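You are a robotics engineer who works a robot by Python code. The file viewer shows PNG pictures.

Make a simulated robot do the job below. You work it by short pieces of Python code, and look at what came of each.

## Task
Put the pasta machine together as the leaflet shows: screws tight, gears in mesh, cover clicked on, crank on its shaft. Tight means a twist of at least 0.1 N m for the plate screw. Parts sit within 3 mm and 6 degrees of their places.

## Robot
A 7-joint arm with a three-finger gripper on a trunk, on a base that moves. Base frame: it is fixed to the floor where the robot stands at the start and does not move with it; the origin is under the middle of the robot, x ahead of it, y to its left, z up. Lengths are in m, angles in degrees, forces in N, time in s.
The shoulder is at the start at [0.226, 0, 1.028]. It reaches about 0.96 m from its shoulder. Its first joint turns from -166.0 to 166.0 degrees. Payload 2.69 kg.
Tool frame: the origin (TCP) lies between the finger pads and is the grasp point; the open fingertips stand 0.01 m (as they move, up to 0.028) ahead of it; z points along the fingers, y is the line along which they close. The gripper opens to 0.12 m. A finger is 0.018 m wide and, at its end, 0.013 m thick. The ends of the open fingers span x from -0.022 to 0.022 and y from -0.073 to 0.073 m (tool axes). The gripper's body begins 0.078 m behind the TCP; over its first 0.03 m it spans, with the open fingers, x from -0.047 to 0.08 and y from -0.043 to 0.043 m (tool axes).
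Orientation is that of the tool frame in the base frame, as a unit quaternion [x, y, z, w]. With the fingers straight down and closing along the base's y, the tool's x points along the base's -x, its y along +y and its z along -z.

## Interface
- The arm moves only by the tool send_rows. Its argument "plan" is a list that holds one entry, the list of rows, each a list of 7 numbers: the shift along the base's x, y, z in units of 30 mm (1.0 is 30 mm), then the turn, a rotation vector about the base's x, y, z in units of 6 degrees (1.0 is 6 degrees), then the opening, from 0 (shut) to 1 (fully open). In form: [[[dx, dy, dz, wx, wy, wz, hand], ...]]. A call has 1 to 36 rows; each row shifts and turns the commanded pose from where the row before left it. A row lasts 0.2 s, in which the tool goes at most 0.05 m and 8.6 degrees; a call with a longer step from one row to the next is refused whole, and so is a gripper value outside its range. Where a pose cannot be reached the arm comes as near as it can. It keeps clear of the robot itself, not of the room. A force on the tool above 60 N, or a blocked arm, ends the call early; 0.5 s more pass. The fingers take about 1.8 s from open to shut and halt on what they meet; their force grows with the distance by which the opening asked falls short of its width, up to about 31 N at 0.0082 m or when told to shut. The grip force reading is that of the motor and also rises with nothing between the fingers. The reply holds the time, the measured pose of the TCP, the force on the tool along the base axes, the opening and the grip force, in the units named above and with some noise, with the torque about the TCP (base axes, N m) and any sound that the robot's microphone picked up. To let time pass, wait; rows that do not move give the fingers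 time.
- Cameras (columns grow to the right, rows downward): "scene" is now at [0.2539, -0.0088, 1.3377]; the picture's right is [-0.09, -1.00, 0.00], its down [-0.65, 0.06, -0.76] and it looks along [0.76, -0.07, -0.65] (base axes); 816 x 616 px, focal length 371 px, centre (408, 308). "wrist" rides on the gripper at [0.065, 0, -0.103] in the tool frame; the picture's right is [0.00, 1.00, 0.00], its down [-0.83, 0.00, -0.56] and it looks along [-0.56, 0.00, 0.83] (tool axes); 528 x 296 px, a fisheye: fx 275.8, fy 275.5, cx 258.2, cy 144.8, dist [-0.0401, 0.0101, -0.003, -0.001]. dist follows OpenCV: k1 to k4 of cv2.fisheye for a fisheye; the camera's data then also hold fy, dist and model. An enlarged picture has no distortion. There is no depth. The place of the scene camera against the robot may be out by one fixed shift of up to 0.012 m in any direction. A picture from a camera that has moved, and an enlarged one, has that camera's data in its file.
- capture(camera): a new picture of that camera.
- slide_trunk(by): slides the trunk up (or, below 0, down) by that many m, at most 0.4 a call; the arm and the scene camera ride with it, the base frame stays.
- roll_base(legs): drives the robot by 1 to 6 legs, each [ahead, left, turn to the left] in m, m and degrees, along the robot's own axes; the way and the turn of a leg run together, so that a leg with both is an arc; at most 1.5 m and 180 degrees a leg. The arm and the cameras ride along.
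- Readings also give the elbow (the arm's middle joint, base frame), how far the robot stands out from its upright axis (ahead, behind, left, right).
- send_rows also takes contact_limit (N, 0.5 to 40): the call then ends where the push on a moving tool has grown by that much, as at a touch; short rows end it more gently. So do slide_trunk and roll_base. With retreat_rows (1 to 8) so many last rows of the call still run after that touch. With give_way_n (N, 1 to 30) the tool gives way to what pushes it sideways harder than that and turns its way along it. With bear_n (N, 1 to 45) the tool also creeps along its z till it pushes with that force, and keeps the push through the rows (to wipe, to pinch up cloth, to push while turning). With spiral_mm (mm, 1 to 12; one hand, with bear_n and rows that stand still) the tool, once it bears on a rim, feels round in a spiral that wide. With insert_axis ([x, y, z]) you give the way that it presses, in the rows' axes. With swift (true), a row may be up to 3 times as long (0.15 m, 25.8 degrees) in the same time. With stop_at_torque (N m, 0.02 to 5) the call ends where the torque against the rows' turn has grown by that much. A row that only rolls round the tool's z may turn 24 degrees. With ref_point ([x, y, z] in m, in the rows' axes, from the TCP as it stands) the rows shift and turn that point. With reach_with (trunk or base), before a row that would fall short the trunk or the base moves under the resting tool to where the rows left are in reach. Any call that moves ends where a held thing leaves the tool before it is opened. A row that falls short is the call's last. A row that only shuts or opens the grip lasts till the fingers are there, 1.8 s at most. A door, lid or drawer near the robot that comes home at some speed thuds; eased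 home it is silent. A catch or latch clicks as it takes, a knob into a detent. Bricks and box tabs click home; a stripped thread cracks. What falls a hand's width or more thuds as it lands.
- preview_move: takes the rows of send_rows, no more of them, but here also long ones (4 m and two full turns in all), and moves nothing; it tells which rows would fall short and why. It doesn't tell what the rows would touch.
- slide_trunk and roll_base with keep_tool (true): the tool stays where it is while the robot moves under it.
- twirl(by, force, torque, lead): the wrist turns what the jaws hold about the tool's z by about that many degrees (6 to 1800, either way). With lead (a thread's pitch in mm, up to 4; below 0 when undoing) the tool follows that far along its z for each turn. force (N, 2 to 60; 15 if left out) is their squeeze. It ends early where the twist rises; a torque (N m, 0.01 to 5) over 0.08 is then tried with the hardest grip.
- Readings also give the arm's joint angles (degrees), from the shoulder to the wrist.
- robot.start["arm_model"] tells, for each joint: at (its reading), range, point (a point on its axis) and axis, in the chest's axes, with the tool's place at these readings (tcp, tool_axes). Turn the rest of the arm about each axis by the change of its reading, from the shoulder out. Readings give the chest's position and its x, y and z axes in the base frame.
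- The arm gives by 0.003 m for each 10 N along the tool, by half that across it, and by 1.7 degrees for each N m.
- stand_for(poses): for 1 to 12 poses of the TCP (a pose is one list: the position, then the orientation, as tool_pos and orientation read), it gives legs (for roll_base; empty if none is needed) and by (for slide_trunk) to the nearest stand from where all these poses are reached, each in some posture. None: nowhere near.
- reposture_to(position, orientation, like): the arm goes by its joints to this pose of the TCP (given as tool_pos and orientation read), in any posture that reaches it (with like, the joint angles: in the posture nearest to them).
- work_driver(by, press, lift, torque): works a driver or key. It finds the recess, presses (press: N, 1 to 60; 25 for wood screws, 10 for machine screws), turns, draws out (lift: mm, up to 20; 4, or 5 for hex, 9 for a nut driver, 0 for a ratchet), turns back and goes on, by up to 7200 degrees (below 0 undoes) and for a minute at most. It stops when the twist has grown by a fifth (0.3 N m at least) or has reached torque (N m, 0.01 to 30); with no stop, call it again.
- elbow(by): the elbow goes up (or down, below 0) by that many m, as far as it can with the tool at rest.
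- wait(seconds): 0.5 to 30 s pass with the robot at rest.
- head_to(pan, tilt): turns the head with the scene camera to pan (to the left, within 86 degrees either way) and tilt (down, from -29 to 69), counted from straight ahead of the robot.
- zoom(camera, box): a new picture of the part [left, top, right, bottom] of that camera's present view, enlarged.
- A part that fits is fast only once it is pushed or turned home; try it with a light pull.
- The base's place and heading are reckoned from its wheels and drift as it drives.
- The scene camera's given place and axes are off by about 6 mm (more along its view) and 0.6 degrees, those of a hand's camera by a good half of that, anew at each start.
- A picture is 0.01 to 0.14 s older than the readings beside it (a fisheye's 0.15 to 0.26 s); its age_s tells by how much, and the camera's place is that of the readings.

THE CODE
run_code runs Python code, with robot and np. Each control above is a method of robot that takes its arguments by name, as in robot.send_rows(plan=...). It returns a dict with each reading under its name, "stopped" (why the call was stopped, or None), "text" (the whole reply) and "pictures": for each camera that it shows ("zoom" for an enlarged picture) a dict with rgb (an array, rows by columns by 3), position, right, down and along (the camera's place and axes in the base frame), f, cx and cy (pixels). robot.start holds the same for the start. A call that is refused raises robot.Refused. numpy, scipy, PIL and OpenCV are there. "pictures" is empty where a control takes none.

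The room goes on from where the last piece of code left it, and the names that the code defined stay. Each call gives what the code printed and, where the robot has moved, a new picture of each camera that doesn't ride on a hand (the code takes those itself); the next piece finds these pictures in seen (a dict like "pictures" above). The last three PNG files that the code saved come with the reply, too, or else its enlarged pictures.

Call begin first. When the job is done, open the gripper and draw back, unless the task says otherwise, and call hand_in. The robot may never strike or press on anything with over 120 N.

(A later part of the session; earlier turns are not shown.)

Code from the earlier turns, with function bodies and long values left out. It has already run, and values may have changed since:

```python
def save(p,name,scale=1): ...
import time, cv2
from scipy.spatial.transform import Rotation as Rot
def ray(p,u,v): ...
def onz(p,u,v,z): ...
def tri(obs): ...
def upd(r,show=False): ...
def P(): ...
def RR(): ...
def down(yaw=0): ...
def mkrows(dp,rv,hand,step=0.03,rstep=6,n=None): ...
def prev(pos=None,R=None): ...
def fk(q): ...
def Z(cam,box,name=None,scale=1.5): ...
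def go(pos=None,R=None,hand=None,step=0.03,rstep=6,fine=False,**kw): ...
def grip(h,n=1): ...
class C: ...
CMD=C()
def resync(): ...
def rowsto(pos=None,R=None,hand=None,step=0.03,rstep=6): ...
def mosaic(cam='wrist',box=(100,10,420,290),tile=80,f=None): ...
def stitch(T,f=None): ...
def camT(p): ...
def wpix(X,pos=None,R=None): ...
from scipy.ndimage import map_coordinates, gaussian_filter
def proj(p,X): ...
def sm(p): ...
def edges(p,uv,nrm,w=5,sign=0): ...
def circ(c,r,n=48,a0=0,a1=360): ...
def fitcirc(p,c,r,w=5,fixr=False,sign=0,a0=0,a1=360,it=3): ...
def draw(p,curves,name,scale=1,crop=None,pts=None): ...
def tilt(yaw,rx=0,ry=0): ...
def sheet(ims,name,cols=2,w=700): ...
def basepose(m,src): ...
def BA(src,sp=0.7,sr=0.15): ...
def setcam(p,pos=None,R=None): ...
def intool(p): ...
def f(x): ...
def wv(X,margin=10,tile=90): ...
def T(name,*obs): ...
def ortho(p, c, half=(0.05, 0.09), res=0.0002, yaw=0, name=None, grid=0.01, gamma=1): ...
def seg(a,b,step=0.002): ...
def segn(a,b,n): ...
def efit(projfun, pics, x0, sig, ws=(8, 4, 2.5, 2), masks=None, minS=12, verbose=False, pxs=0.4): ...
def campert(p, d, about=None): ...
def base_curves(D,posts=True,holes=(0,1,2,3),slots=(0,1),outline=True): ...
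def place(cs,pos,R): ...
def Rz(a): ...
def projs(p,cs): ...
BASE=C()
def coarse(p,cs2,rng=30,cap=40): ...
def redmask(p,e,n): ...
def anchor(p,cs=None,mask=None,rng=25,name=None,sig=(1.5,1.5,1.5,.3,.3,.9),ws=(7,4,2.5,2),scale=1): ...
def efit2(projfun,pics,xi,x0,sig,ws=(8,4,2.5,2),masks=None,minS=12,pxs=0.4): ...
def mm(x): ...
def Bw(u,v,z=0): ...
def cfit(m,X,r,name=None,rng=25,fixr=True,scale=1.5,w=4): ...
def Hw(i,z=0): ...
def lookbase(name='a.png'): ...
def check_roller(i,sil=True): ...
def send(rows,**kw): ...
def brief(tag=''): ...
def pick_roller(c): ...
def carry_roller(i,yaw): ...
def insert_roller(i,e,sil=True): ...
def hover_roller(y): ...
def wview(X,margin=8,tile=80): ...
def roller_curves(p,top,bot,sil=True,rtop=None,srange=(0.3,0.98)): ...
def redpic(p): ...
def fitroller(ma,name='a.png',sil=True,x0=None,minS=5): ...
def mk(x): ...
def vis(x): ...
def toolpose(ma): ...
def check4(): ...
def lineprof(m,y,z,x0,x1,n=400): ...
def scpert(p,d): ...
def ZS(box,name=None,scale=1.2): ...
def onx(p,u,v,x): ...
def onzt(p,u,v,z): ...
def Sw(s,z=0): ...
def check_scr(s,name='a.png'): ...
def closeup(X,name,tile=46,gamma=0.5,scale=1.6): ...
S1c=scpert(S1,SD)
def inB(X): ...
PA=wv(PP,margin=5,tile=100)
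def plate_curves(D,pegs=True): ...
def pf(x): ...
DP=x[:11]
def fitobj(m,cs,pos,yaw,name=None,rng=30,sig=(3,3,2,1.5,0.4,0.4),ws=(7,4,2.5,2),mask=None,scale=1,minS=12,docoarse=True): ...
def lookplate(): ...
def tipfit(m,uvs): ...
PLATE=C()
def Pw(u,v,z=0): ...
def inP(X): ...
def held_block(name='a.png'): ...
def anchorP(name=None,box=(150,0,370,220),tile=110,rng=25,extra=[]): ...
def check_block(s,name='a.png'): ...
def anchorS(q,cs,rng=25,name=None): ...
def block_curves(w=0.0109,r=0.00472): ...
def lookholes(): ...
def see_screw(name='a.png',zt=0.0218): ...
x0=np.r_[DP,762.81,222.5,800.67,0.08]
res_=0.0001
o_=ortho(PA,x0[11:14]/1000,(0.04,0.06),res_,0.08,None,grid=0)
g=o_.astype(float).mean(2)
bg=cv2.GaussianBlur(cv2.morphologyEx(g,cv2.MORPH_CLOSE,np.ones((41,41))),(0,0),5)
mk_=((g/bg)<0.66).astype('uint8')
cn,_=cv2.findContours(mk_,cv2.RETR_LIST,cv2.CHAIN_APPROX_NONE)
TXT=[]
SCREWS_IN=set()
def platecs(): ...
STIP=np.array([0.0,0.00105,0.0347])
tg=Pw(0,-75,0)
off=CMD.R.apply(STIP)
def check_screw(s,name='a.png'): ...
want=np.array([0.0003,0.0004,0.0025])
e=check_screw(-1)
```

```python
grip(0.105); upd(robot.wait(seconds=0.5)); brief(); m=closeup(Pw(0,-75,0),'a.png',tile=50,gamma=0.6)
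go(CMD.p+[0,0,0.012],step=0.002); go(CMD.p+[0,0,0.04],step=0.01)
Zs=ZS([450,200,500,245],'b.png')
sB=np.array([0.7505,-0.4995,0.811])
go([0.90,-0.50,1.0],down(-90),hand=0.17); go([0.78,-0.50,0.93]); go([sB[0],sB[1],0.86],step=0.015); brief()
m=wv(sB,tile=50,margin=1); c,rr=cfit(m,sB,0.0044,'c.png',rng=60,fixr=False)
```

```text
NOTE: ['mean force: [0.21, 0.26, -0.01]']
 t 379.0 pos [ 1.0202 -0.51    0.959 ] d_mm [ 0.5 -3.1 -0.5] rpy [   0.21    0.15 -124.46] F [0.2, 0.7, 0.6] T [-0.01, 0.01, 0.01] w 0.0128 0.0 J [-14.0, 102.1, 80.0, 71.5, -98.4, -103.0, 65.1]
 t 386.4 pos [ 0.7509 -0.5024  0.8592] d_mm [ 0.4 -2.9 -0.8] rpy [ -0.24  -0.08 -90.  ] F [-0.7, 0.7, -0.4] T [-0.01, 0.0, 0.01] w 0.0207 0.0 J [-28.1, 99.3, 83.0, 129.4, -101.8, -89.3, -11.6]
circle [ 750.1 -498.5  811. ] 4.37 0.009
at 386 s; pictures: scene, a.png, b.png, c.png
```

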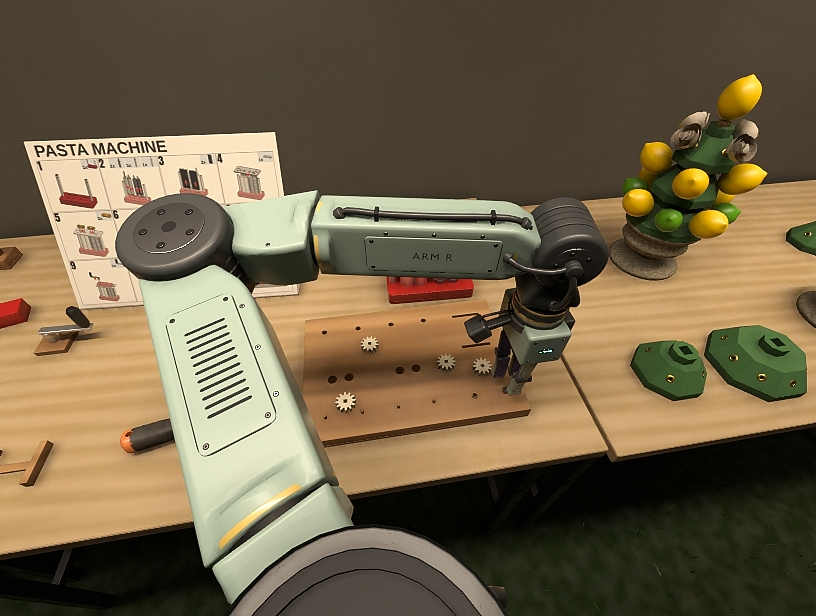

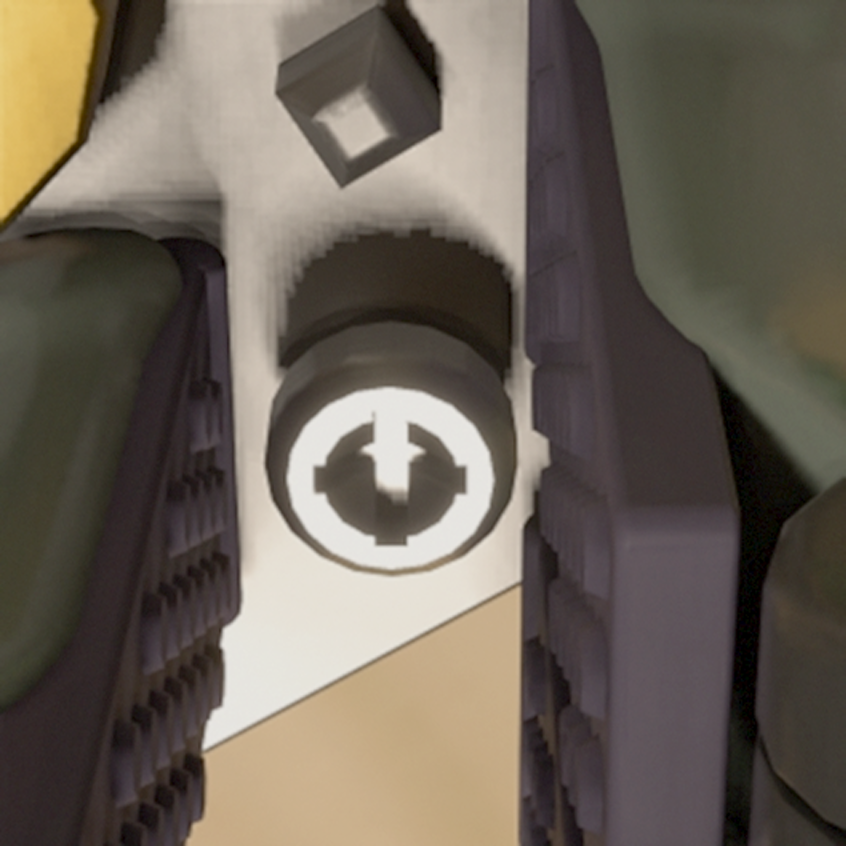

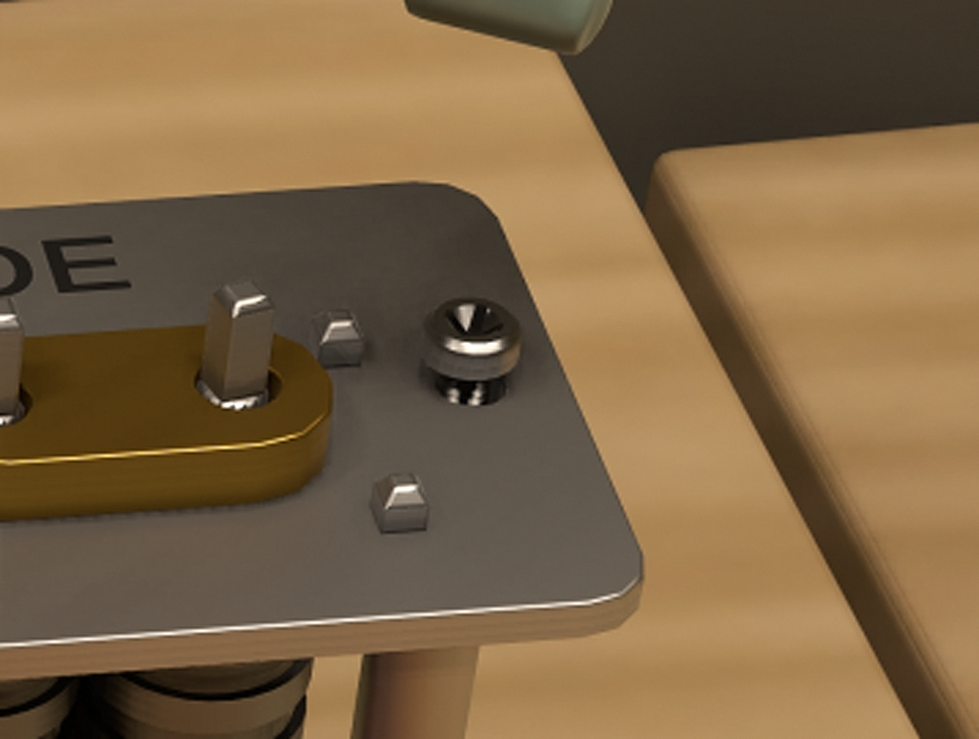

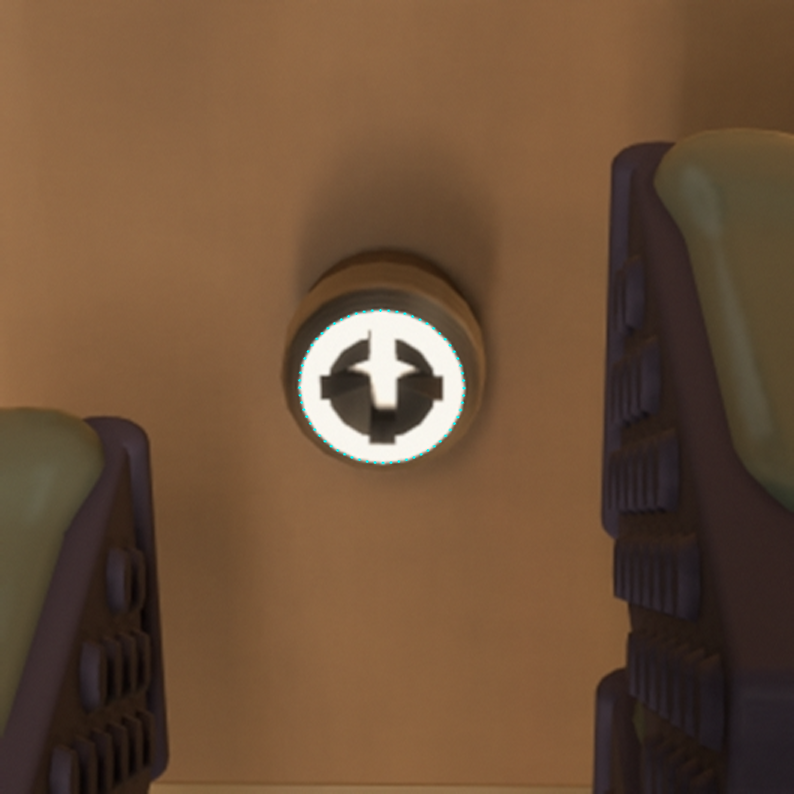

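```python
go([c[0]-0.001,c[1]+0.001,0.842],step=0.008)
go([CMD.p[0],CMD.p[1],0.824],step=0.0012,contact_limit=2.5); brief('touch')
for k in range(3):
    c,t=see_screw(None,0.0204)
    if abs(t[0])<0.0007 and abs(t[1]-0.0009)<0.0006: break
    assert np.linalg.norm(t[:2])<0.004
    go(CMD.p+CMD.R.apply([t[0],t[1]-0.0009,0]))
grip(0.105); grip(0.035); upd(robot.wait(seconds=0.6)); brief('gripped'); c,t=see_screw('a.png',0.0204)
go(CMD.p+[0,0,0.016],step=0.002); go(CMD.p+[0,0,0.04],step=0.01); brief(); c,t=see_screw('b.png',0.0204)
```

```text
STOPPED: stopped in row 9: the force on the tool changed by as much as was aske
touch t 389.7 pos [ 0.7485 -0.5011  0.8322] d_mm [-0.6 -3.6  0. ] rpy [ -0.24  -0.08 -90.  ] F [0.4, 0.2, 0.4] T [0.02, 0.03, 0.02] w 0.0207 0.0 J [-28.4, 98.2, 86.5, 130.7, -98.7, -87.1, -12.1]
circle [ 751.6 -499.2  811.8] 4.33 0.013
in tool [-1.7  2.5 20.4]
circle [ 752.3 -499.7  811.8] 4.32 0.009
in tool [-0.5  1.6 20.4]
circle [ 752.2 -499.1  811.8] 4.32 0.014
in tool [ 0.5  0.8 20.4]
  NOTE: ['mean force: [0.14, -0.57, -0.14]']
  NOTE: ['mean force: [-1.47, -0.05, 0.1]']
gripped t 392.7 pos [ 0.7497 -0.5023  0.8319] d_mm [-1.7 -2.6 -0.3] rpy [ -0.49  -0.16 -90.  ] F [-2.7, 0.3, -0.4] T [0.01, 0.07, 0.0] w 0.0086 13.9 J [-28.0, 98.1, 86.6, 130.1, -98.8, -87.2, -11.8]
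circle [ 752.4 -499.7  811.8] 4.29 0.02
in tool [-0.1  0.9 20.4]
 t 395.9 pos [ 0.7509 -0.5048  0.8876] d_mm [-0.5 -5.1 -0.6] rpy [ -0.16  -0.16 -90.  ] F [0.5, 1.1, 0.0] T [-0.02, 0.0, 0.01] w 0.0086 13.7 J [-27.9, 101.1, 78.7, 128.1, -105.9, -91.8, -11.4]
circle [ 752.4 -499.7  867.8] 4.29 0.019
in tool [-0.   1.  20.4]
at 396 s; pictures: scene, a.png, b.png
```

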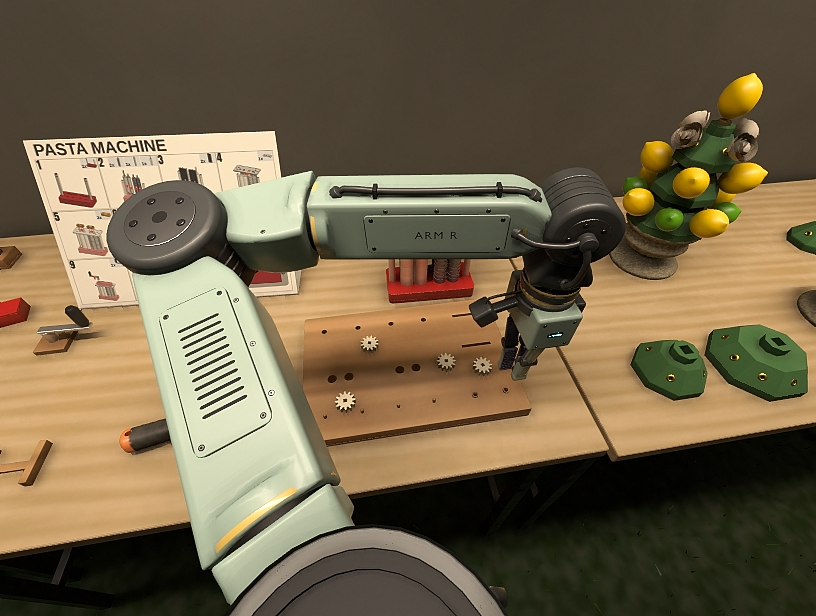

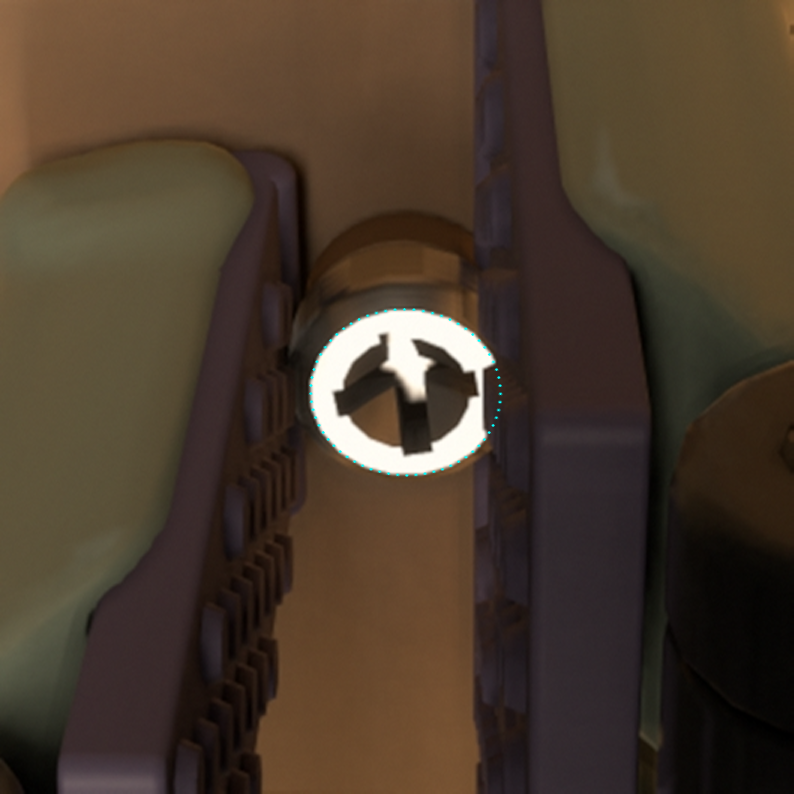

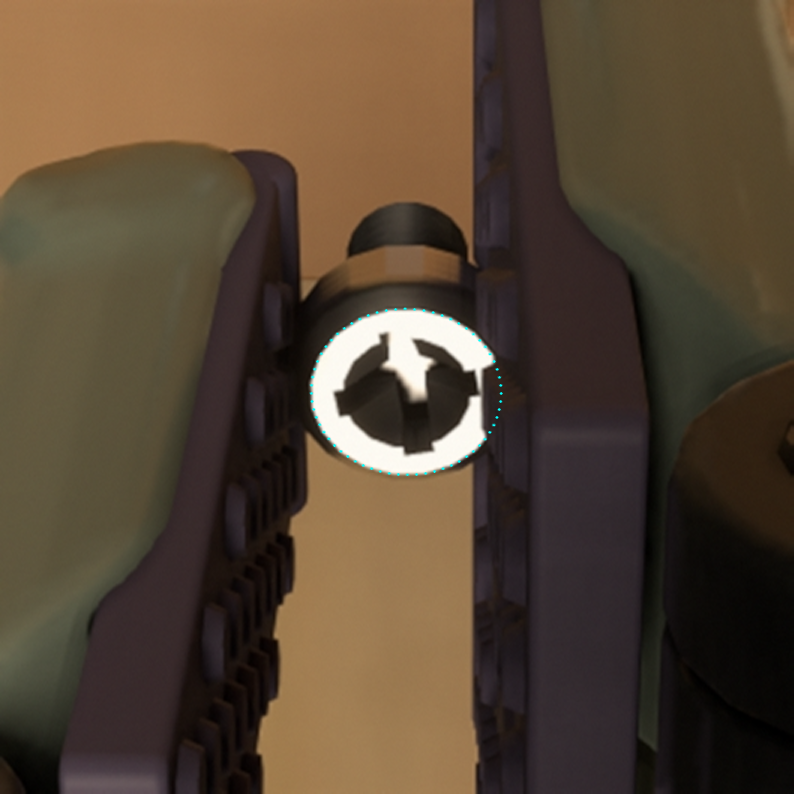

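```python
SCREWS_IN.add(-1); STIP=np.array([0.0003,0.0007,0.0347]); grip(0.02)
go([0.85,-0.42,1.02],step=0.02); h=Pw(0,75,0); R_=down(-60.4); off=R_.apply([0.048,0.004,0]); go([h[0]-off[0],h[1]-off[1],1.025],R_,step=0.02); brief()
m=wv(h,margin=1,tile=40); c,rr=cfit(m,h,0.0039,None,rng=40,fixr=False); print(mm(m['position']-c))
ortho(m,c+[0,0,-0.004],(0.007,0.007),0.00002,0,'b.png',grid=0.001,gamma=0.55)
off=CMD.R.apply(STIP); go([h[0]-off[0],h[1]-off[1]+0.001,1.02],step=0.012); go([CMD.p[0],CMD.p[1],0.974],step=0.006,contact_limit=3); brief()
e=check_screw(1)
```

```text
NOTE: ['mean force: [-0.16, -0.27, -0.1]']
 t 401.1 pos [ 1.0448 -0.4054  1.0246] d_mm [-1.9 -2.2 -0.4] rpy [ -0.27   0.24 -60.67] F [-0.1, -0.8, 0.0] T [0.04, 0.0, 0.02] w 0.0086 23.6 J [-22.8, 108.1, 78.8, 66.3, -103.0, -107.4, 13.6]
circle [1029.1 -359.5  929.4] 3.94 0.057
[-11.3  15.5 192. ]
 t 404.8 pos [ 1.0266 -0.3615  0.9749] d_mm [ 0.6 -2.4  0.9] rpy [ -0.06   0.1  -60.67] F [-0.6, -0.5, -0.3] T [0.0, 0.0, 0.01] w 0.0086 23.8 J [-32.6, 104.3, 79.1, 79.1, -102.4, -103.3, 11.6]
anchor d [ 0.18 -0.9   0.81 -0.01  0.05 -0.04] shift [ 1. -6.] inl 36 / 43 med 0.15
tip-hole [ 0.2  0.1 10.7]
at 405 s; pictures: scene, b.png, a.png
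```

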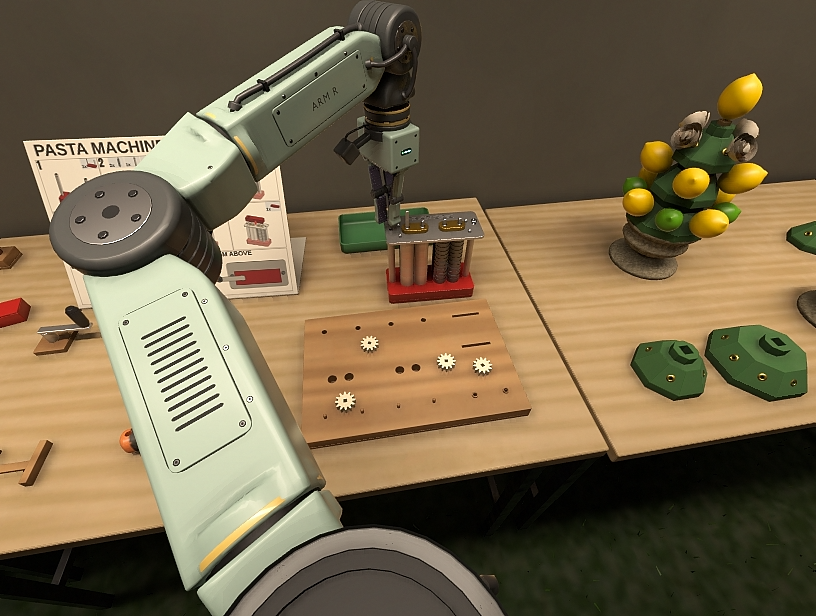

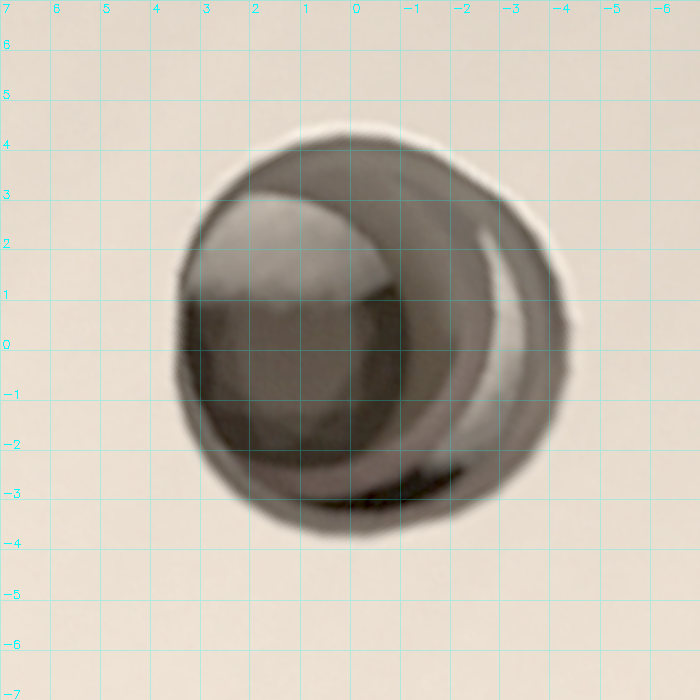

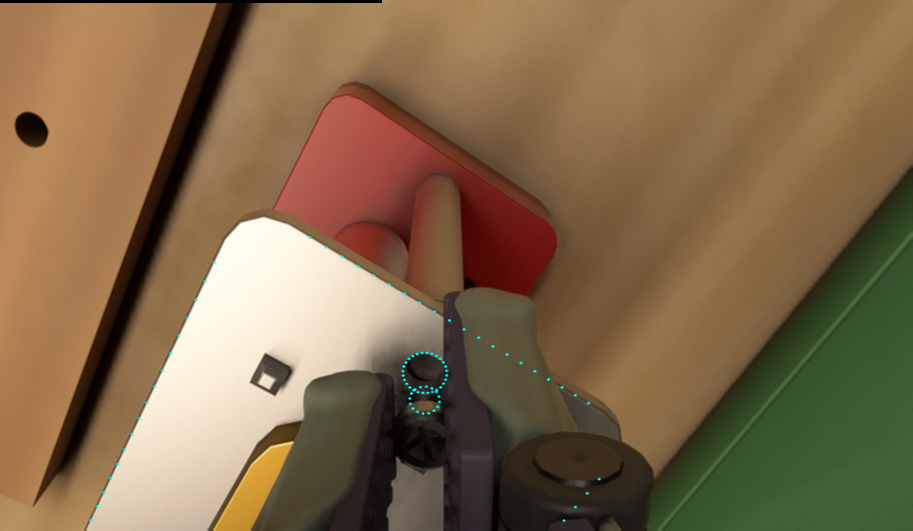

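```python
want=np.array([0.0006,0.0006,0.003])
go(CMD.p+want-e,step=0.003,contact_limit=2.5); e=check_screw(1)
for k in range(2):
    if np.linalg.norm((e-want)[:2])>0.0005:
        d=want-e; d[2]=-0.0005; go(CMD.p+d,contact_limit=2.5); e=check_screw(1)
m=closeup(Pw(0,75,0),'c.png',tile=50,gamma=0.6)
if np.linalg.norm((e-want)[:2])<0.0008:
    go(CMD.p+[0,0,-0.0075-e[2]],step=0.0008,contact_limit=2.5); brief(); e=check_screw(1)
m=closeup(Pw(0,75,0),'b.png',tile=50,gamma=0.6)
```

```text
anchor d [-0.11 -0.71  0.76 -0.    0.04  0.03] shift [ 3. -4.] inl 28 / 38 med 0.14
tip-hole [0.3 0.8 2.9]
STOPPED: stopped in row 12: the force on the tool changed by as much as was ask
 t 408.7 pos [ 1.0267 -0.3617  0.9585] d_mm [ 0.3 -3.1  0. ] rpy [ -0.06   0.1  -60.67] F [-0.4, 0.3, -0.1] T [0.05, -0.05, 0.0] w 0.0082 23.8 J [-33.1, 102.8, 79.6, 80.5, -101.2, -102.3, 11.2]
anchor d [-0.51 -0.53  0.15 -0.02  0.05  0.04] shift [ 5. -2.] inl 26 / 29 med 0.11
tip-hole [-0.1  1.  -5.5]
at 409 s; pictures: scene, c.png, a.png, b.png
```

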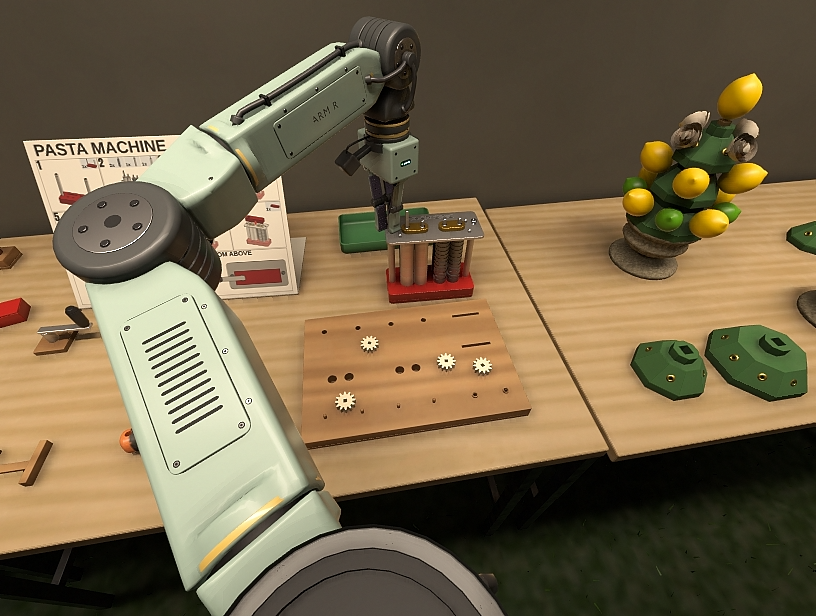

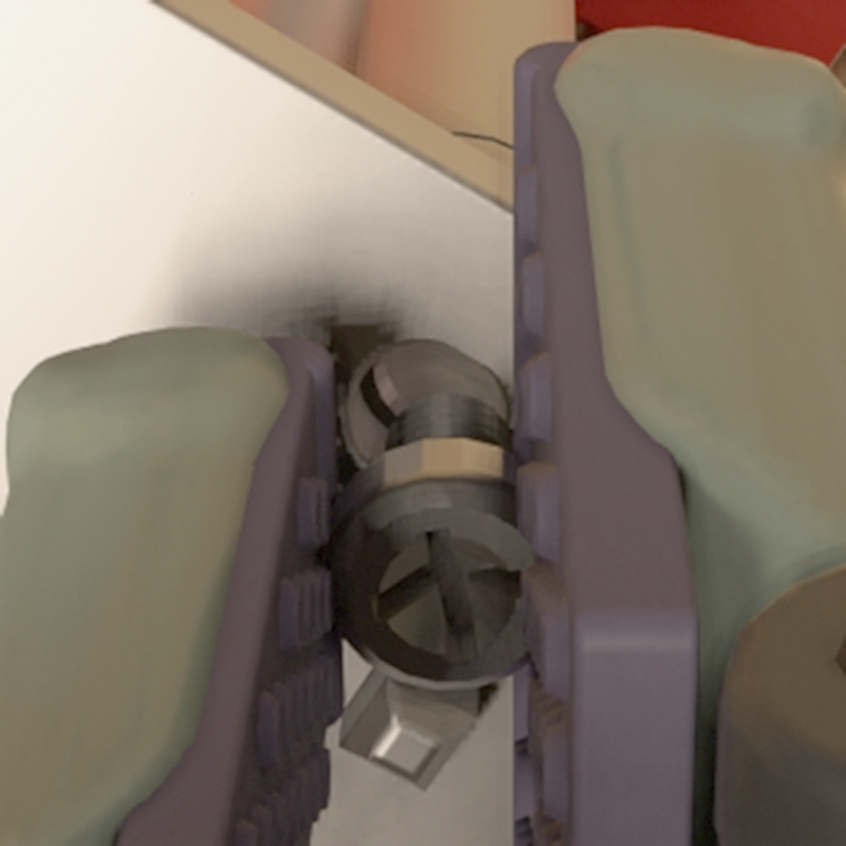

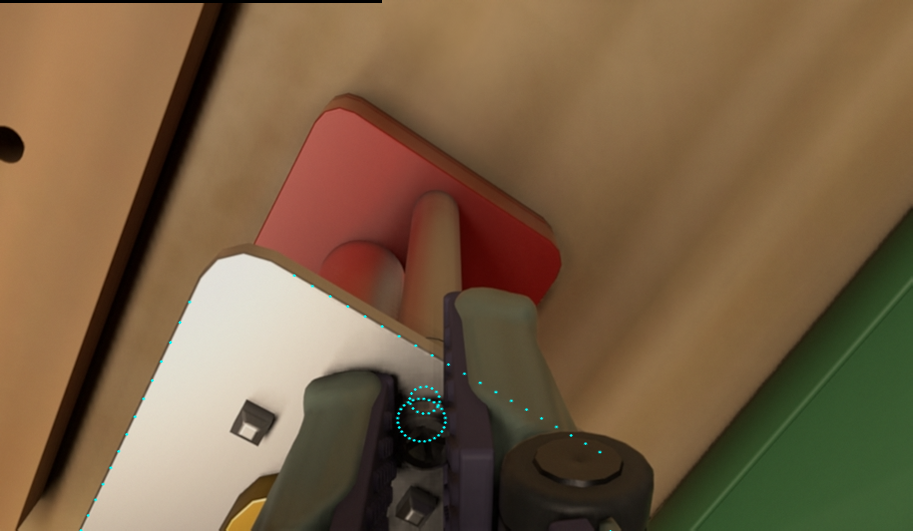

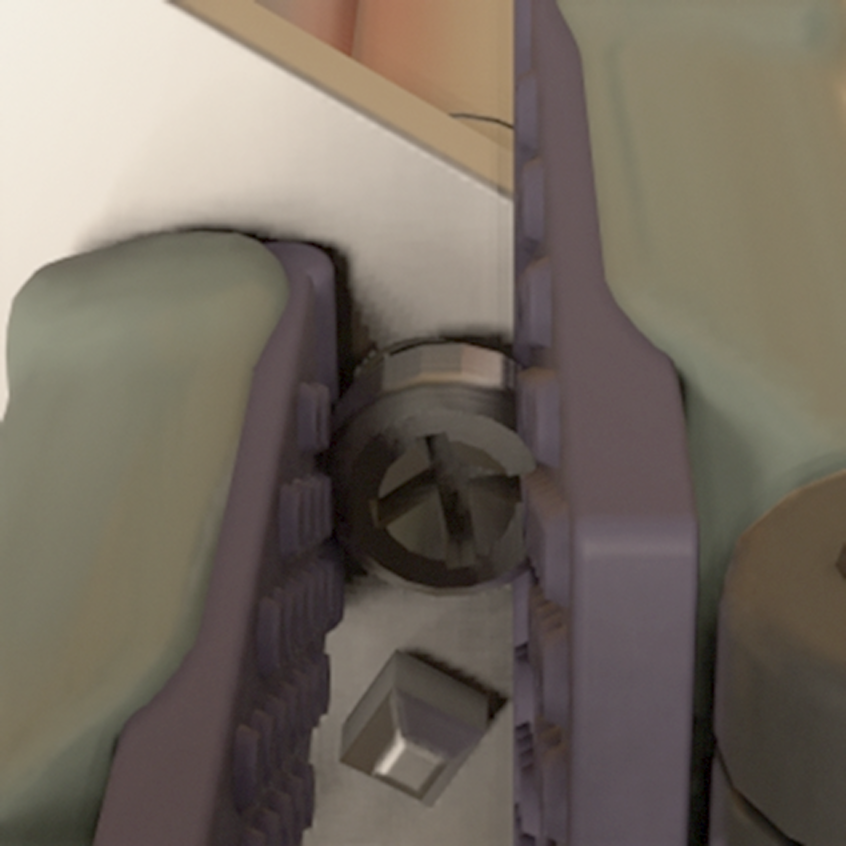

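```python
grip(0.105); upd(robot.wait(seconds=0.5)); go(CMD.p+[0,0,0.012],step=0.002); go(CMD.p+[0,0,0.06],step=0.01); SCREWS_IN.add(1)
hd=onz(S1c,160,433,0.79); tipd=onz(S1c,270,402,0.78); endd=onz(S1c,122,443,0.79); print(hd,tipd,endd)
go([0.86,-0.15,1.02],down(0),hand=1.0); 
Zs=ZS([380,200,490,255],'c.png',1.4)
mid=(tipd+endd)/2
go([mid[0]+0.03,mid[1],0.97]); brief()
DA=wv([tipd,endd,tipd+[0.02,-0.01,0],endd+[-0.02,0.01,0]],tile=100,margin=8); save(DA,'a.png',1)
go([mid[0]-0.05,mid[1],0.93]); brief()
DB_=wv([tipd,endd,tipd+[0.02,-0.01,0],endd+[-0.02,0.01,0]],tile=100,margin=8); save(DB_,'b.png',1)
```

```text
NOTE: ['mean force: [0.33, -0.05, -0.35]']
[0.7752 0.0257 0.79  ] [ 0.8068 -0.1288  0.78  ] [0.7681 0.0763 0.79  ]
 t 416.8 pos [ 0.8183 -0.0291  0.9695] d_mm [ 0.9 -2.8 -0.5] rpy [-0.23 -0.11 -0.11] F [0.2, -0.5, -1.2] T [0.02, 0.01, -0.02] w 0.12 0.0 J [-93.2, 105.3, 73.6, 110.2, -110.4, -99.2, -20.5]
 t 417.9 pos [ 0.7365 -0.0267  0.9293] d_mm [-0.9 -0.4 -0.7] rpy [ 0.   -0.23 -0.23] F [0.0, 0.0, -0.6] T [0.03, 0.01, 0.02] w 0.12 0.0 J [-106.6, 100.7, 72.4, 124.5, -108.9, -97.8, -20.4]
at 418 s; pictures: scene, c.png, a.png, b.png
```

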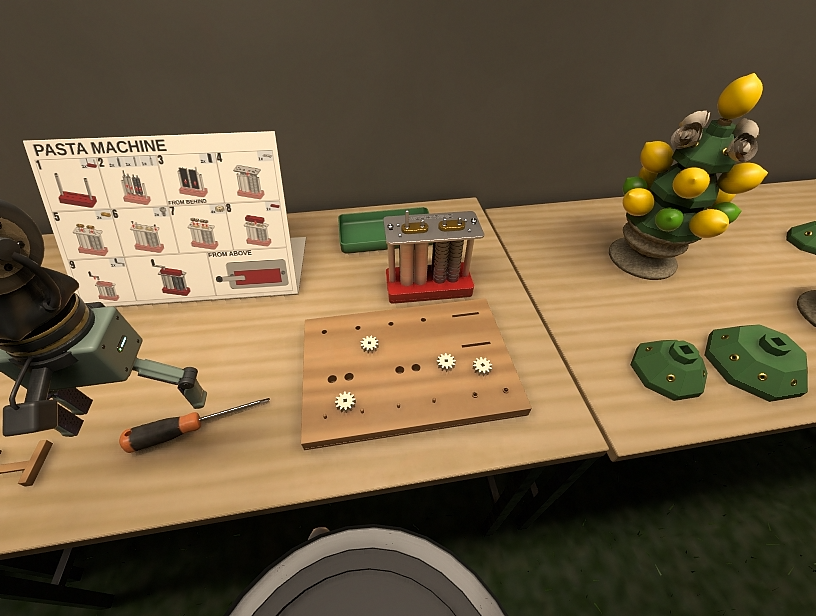

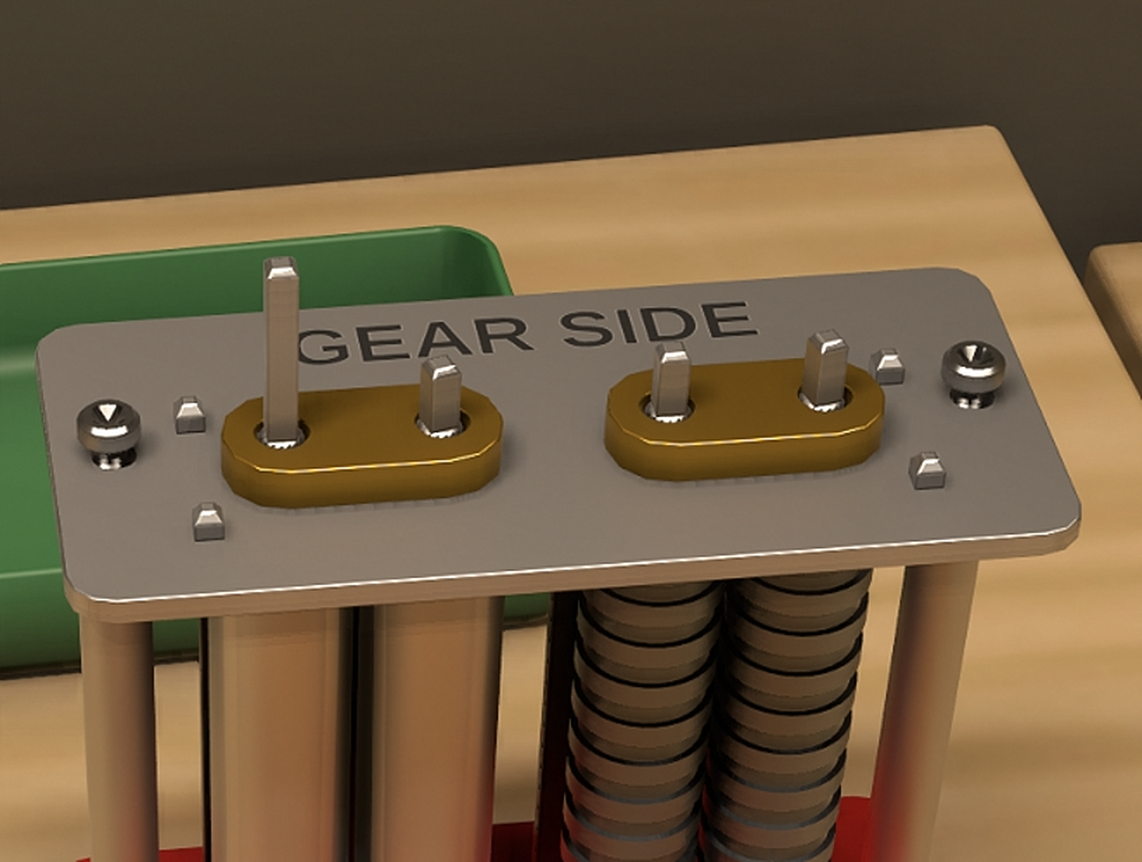

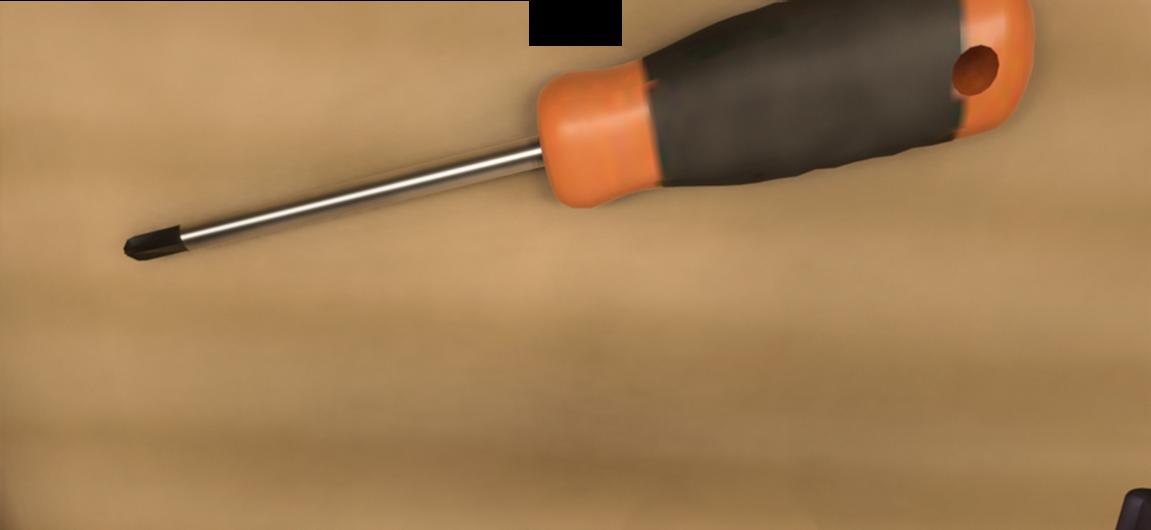

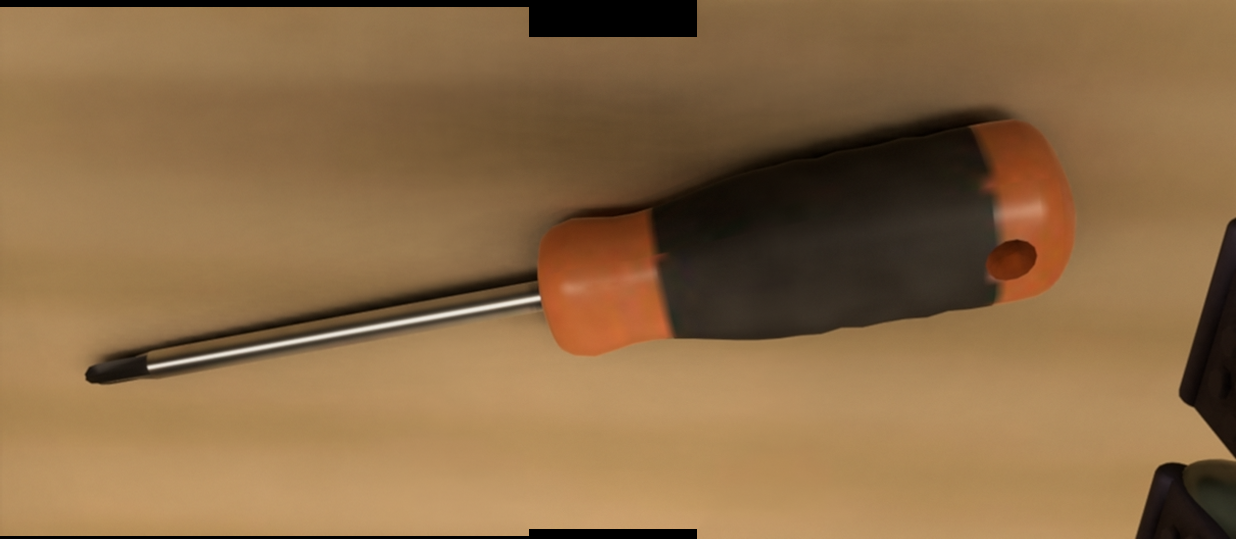

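```python
dt=T('tip',(DA,124,248),(DB_,85,376)); d2=T('black end',(DA,184,238),(DB_,148,365)); d3=T('shaft root',(DA,541,153),(DB_,540,295)); d4=T('hang hole',(DA,976,70),(DB_,1011,259))
ax=(d3-dt)/np.linalg.norm(d3-dt); print(ax,np.degrees(np.arctan2(ax[1],ax[0])),np.degrees(np.arcsin(ax[2])))
# silhouette -> radius profile
def profile(p,pts):
    out=[]
    for u,v in pts:
        o,d=ray(p,u,v); n=np.cross(d,ax); n/=np.linalg.norm(n); dist=(o-dt)@n
        A=np.c_[ax,-d,n]; s=np.linalg.solve(A,o-dt); out.append((round(s[0]*1000),round(dist*1000,1)))
    return out
print(profile(DB_,[(575,218),(652,209),(720,182),(800,160),(880,143),(972,127),(1020,121),(1060,170),(1074,215)]))
print(profile(DB_,[(590,355),(673,338),(750,340),(840,329),(920,316),(998,303),(1045,290),(1070,255)]))
print(profile(DB_,[(300,322),(300,352),(540,282),(540,309)]))
```

```text
tip [ 807.7 -129.   785.6] [1.39, 1.39]
black end [ 805.7 -115.1  784.5] [1.72, 1.72]
shaft root [786.9 -30.6 788.9] [1.85, 1.85]
hang hole [769.4  56.6 809.9] [1.97, 1.97]
[-0.2066  0.9779  0.033 ] 101.93155828748573 1.891695935706261
[(109, np.float64(-14.2)), (124, np.float64(-13.2)), (138, np.float64(-16.0)), (154, np.float64(-17.3)), (170, np.float64(-17.7)), (187, np.float64(-17.5)), (196, np.float64(-17.0)), (202, np.float64(-6.6)), (204, np.float64(2.3))]
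[(107, np.float64(13.3)), (124, np.float64(12.7)), (139, np.float64(15.7)), (157, np.float64(16.5)), (173, np.float64(16.5)), (188, np.float64(16.5)), (197, np.float64(15.6)), (202, np.float64(9.7))]
[(48, np.float64(-3.5)), (47, np.float64(2.6)), (99, np.float64(-3.0)), (98, np.float64(2.4))]
at 418 s; pictures: none, as the robot has not moved
```

```python
ims=[]
for h,r in [(np.array([0.9176,-0.2813,0.8035]),0.0045),(np.array([0.7510,-0.4505,0.8035]),0.0033)]:
    go([h[0]+0.02,h[1],0.95],down(0),hand=0.6); go([h[0]+0.035,h[1]-0.004,0.86],step=0.02)
    m=wv(h,margin=1,tile=40); c,rr=cfit(m,h,r,None,rng=60,fixr=False); print(mm(m['position']-c))
    ims.append(ortho(m,c,(0.007,0.007),0.00002,0,None,grid=0.001,gamma=0.45))
    go(CMD.p+[0,0,0.06])
sheet(ims,'a.png',w=0)
```

```text
circle [ 917.7 -279.9  803.5] 4.7 0.034
[-30.8  -1.3 152.9]
circle [ 750.6 -449.2  803.5] 3.23 0.007
[-30.3  -1.2 152.9]
at 427 s; pictures: scene, a.png
```

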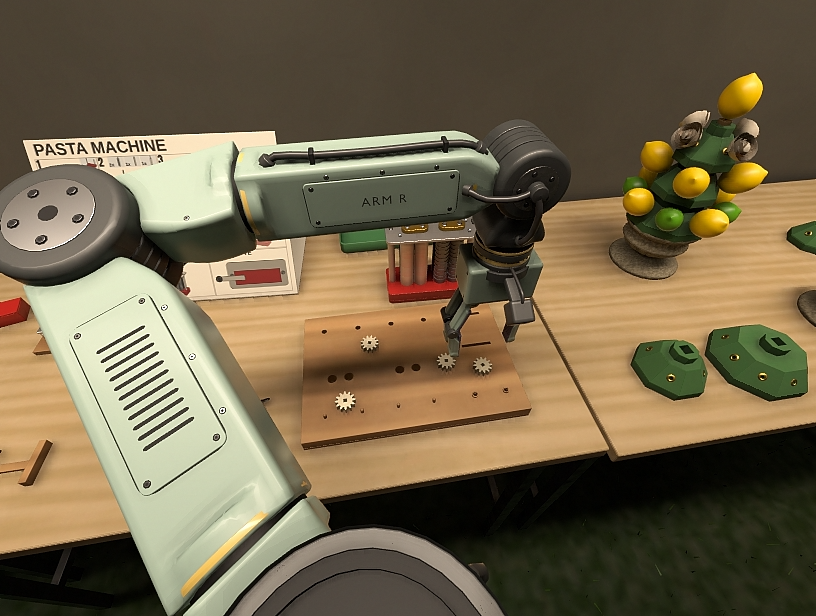

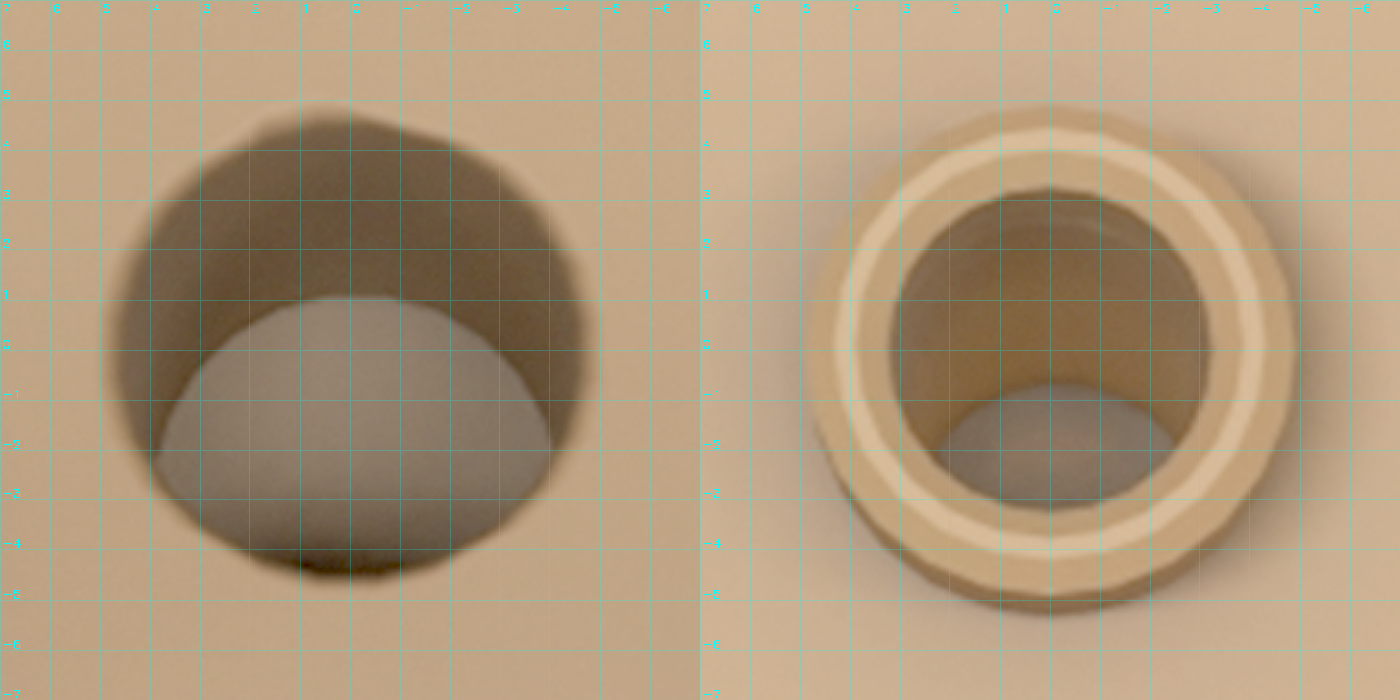

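```python
gp=dt+ax*0.168; psi=np.degrees(np.arctan2(ax[1],ax[0]))-180
go([0.80,-0.2,0.98],down(-40),hand=0.5); go([gp[0],gp[1],0.93],down(psi)); go([gp[0],gp[1],0.87],step=0.015); brief()
DV=setcam(stitch(mosaic('wrist',(190,0,320,296),130))); draw(DV,[seg(dt,dt+ax*0.205,0.005)],'a.png')
Rh=down(psi)*Rot.from_euler('y',-90,degrees=True); print(Rh.as_matrix().round(2))
rows=mkrows([0,0,0.15],[0,0,0],0.5,0.05,8)+mkrows(np.array([0.88,-0.22,1.02])-(CMD.p+[0,0,0.15]),(Rh*CMD.R.inv()).as_rotvec(degrees=True),0.5,0.05,8)+mkrows([0,0,-0.07],[0,0,0],0.5)
print(robot.preview_move(plan=[rows])['text'])
```

```text
t 433.4 pos [0.7726 0.0313 0.8679] d_mm [-0.4 -4.  -2.1] rpy [ -0.07   0.09 -78.14] F [-0.1, -0.6, 0.7] T [0.04, 0.04, 0.0] w 0.06 0.0 J [-102.6, 97.0, 82.5, 114.7, -99.6, -94.0, 65.6]
[[-0.    0.98  0.21]
 [ 0.    0.21 -0.98]
 [-1.    0.   -0.  ]]
every row is in reach
at 433 s; pictures: scene, a.png
```

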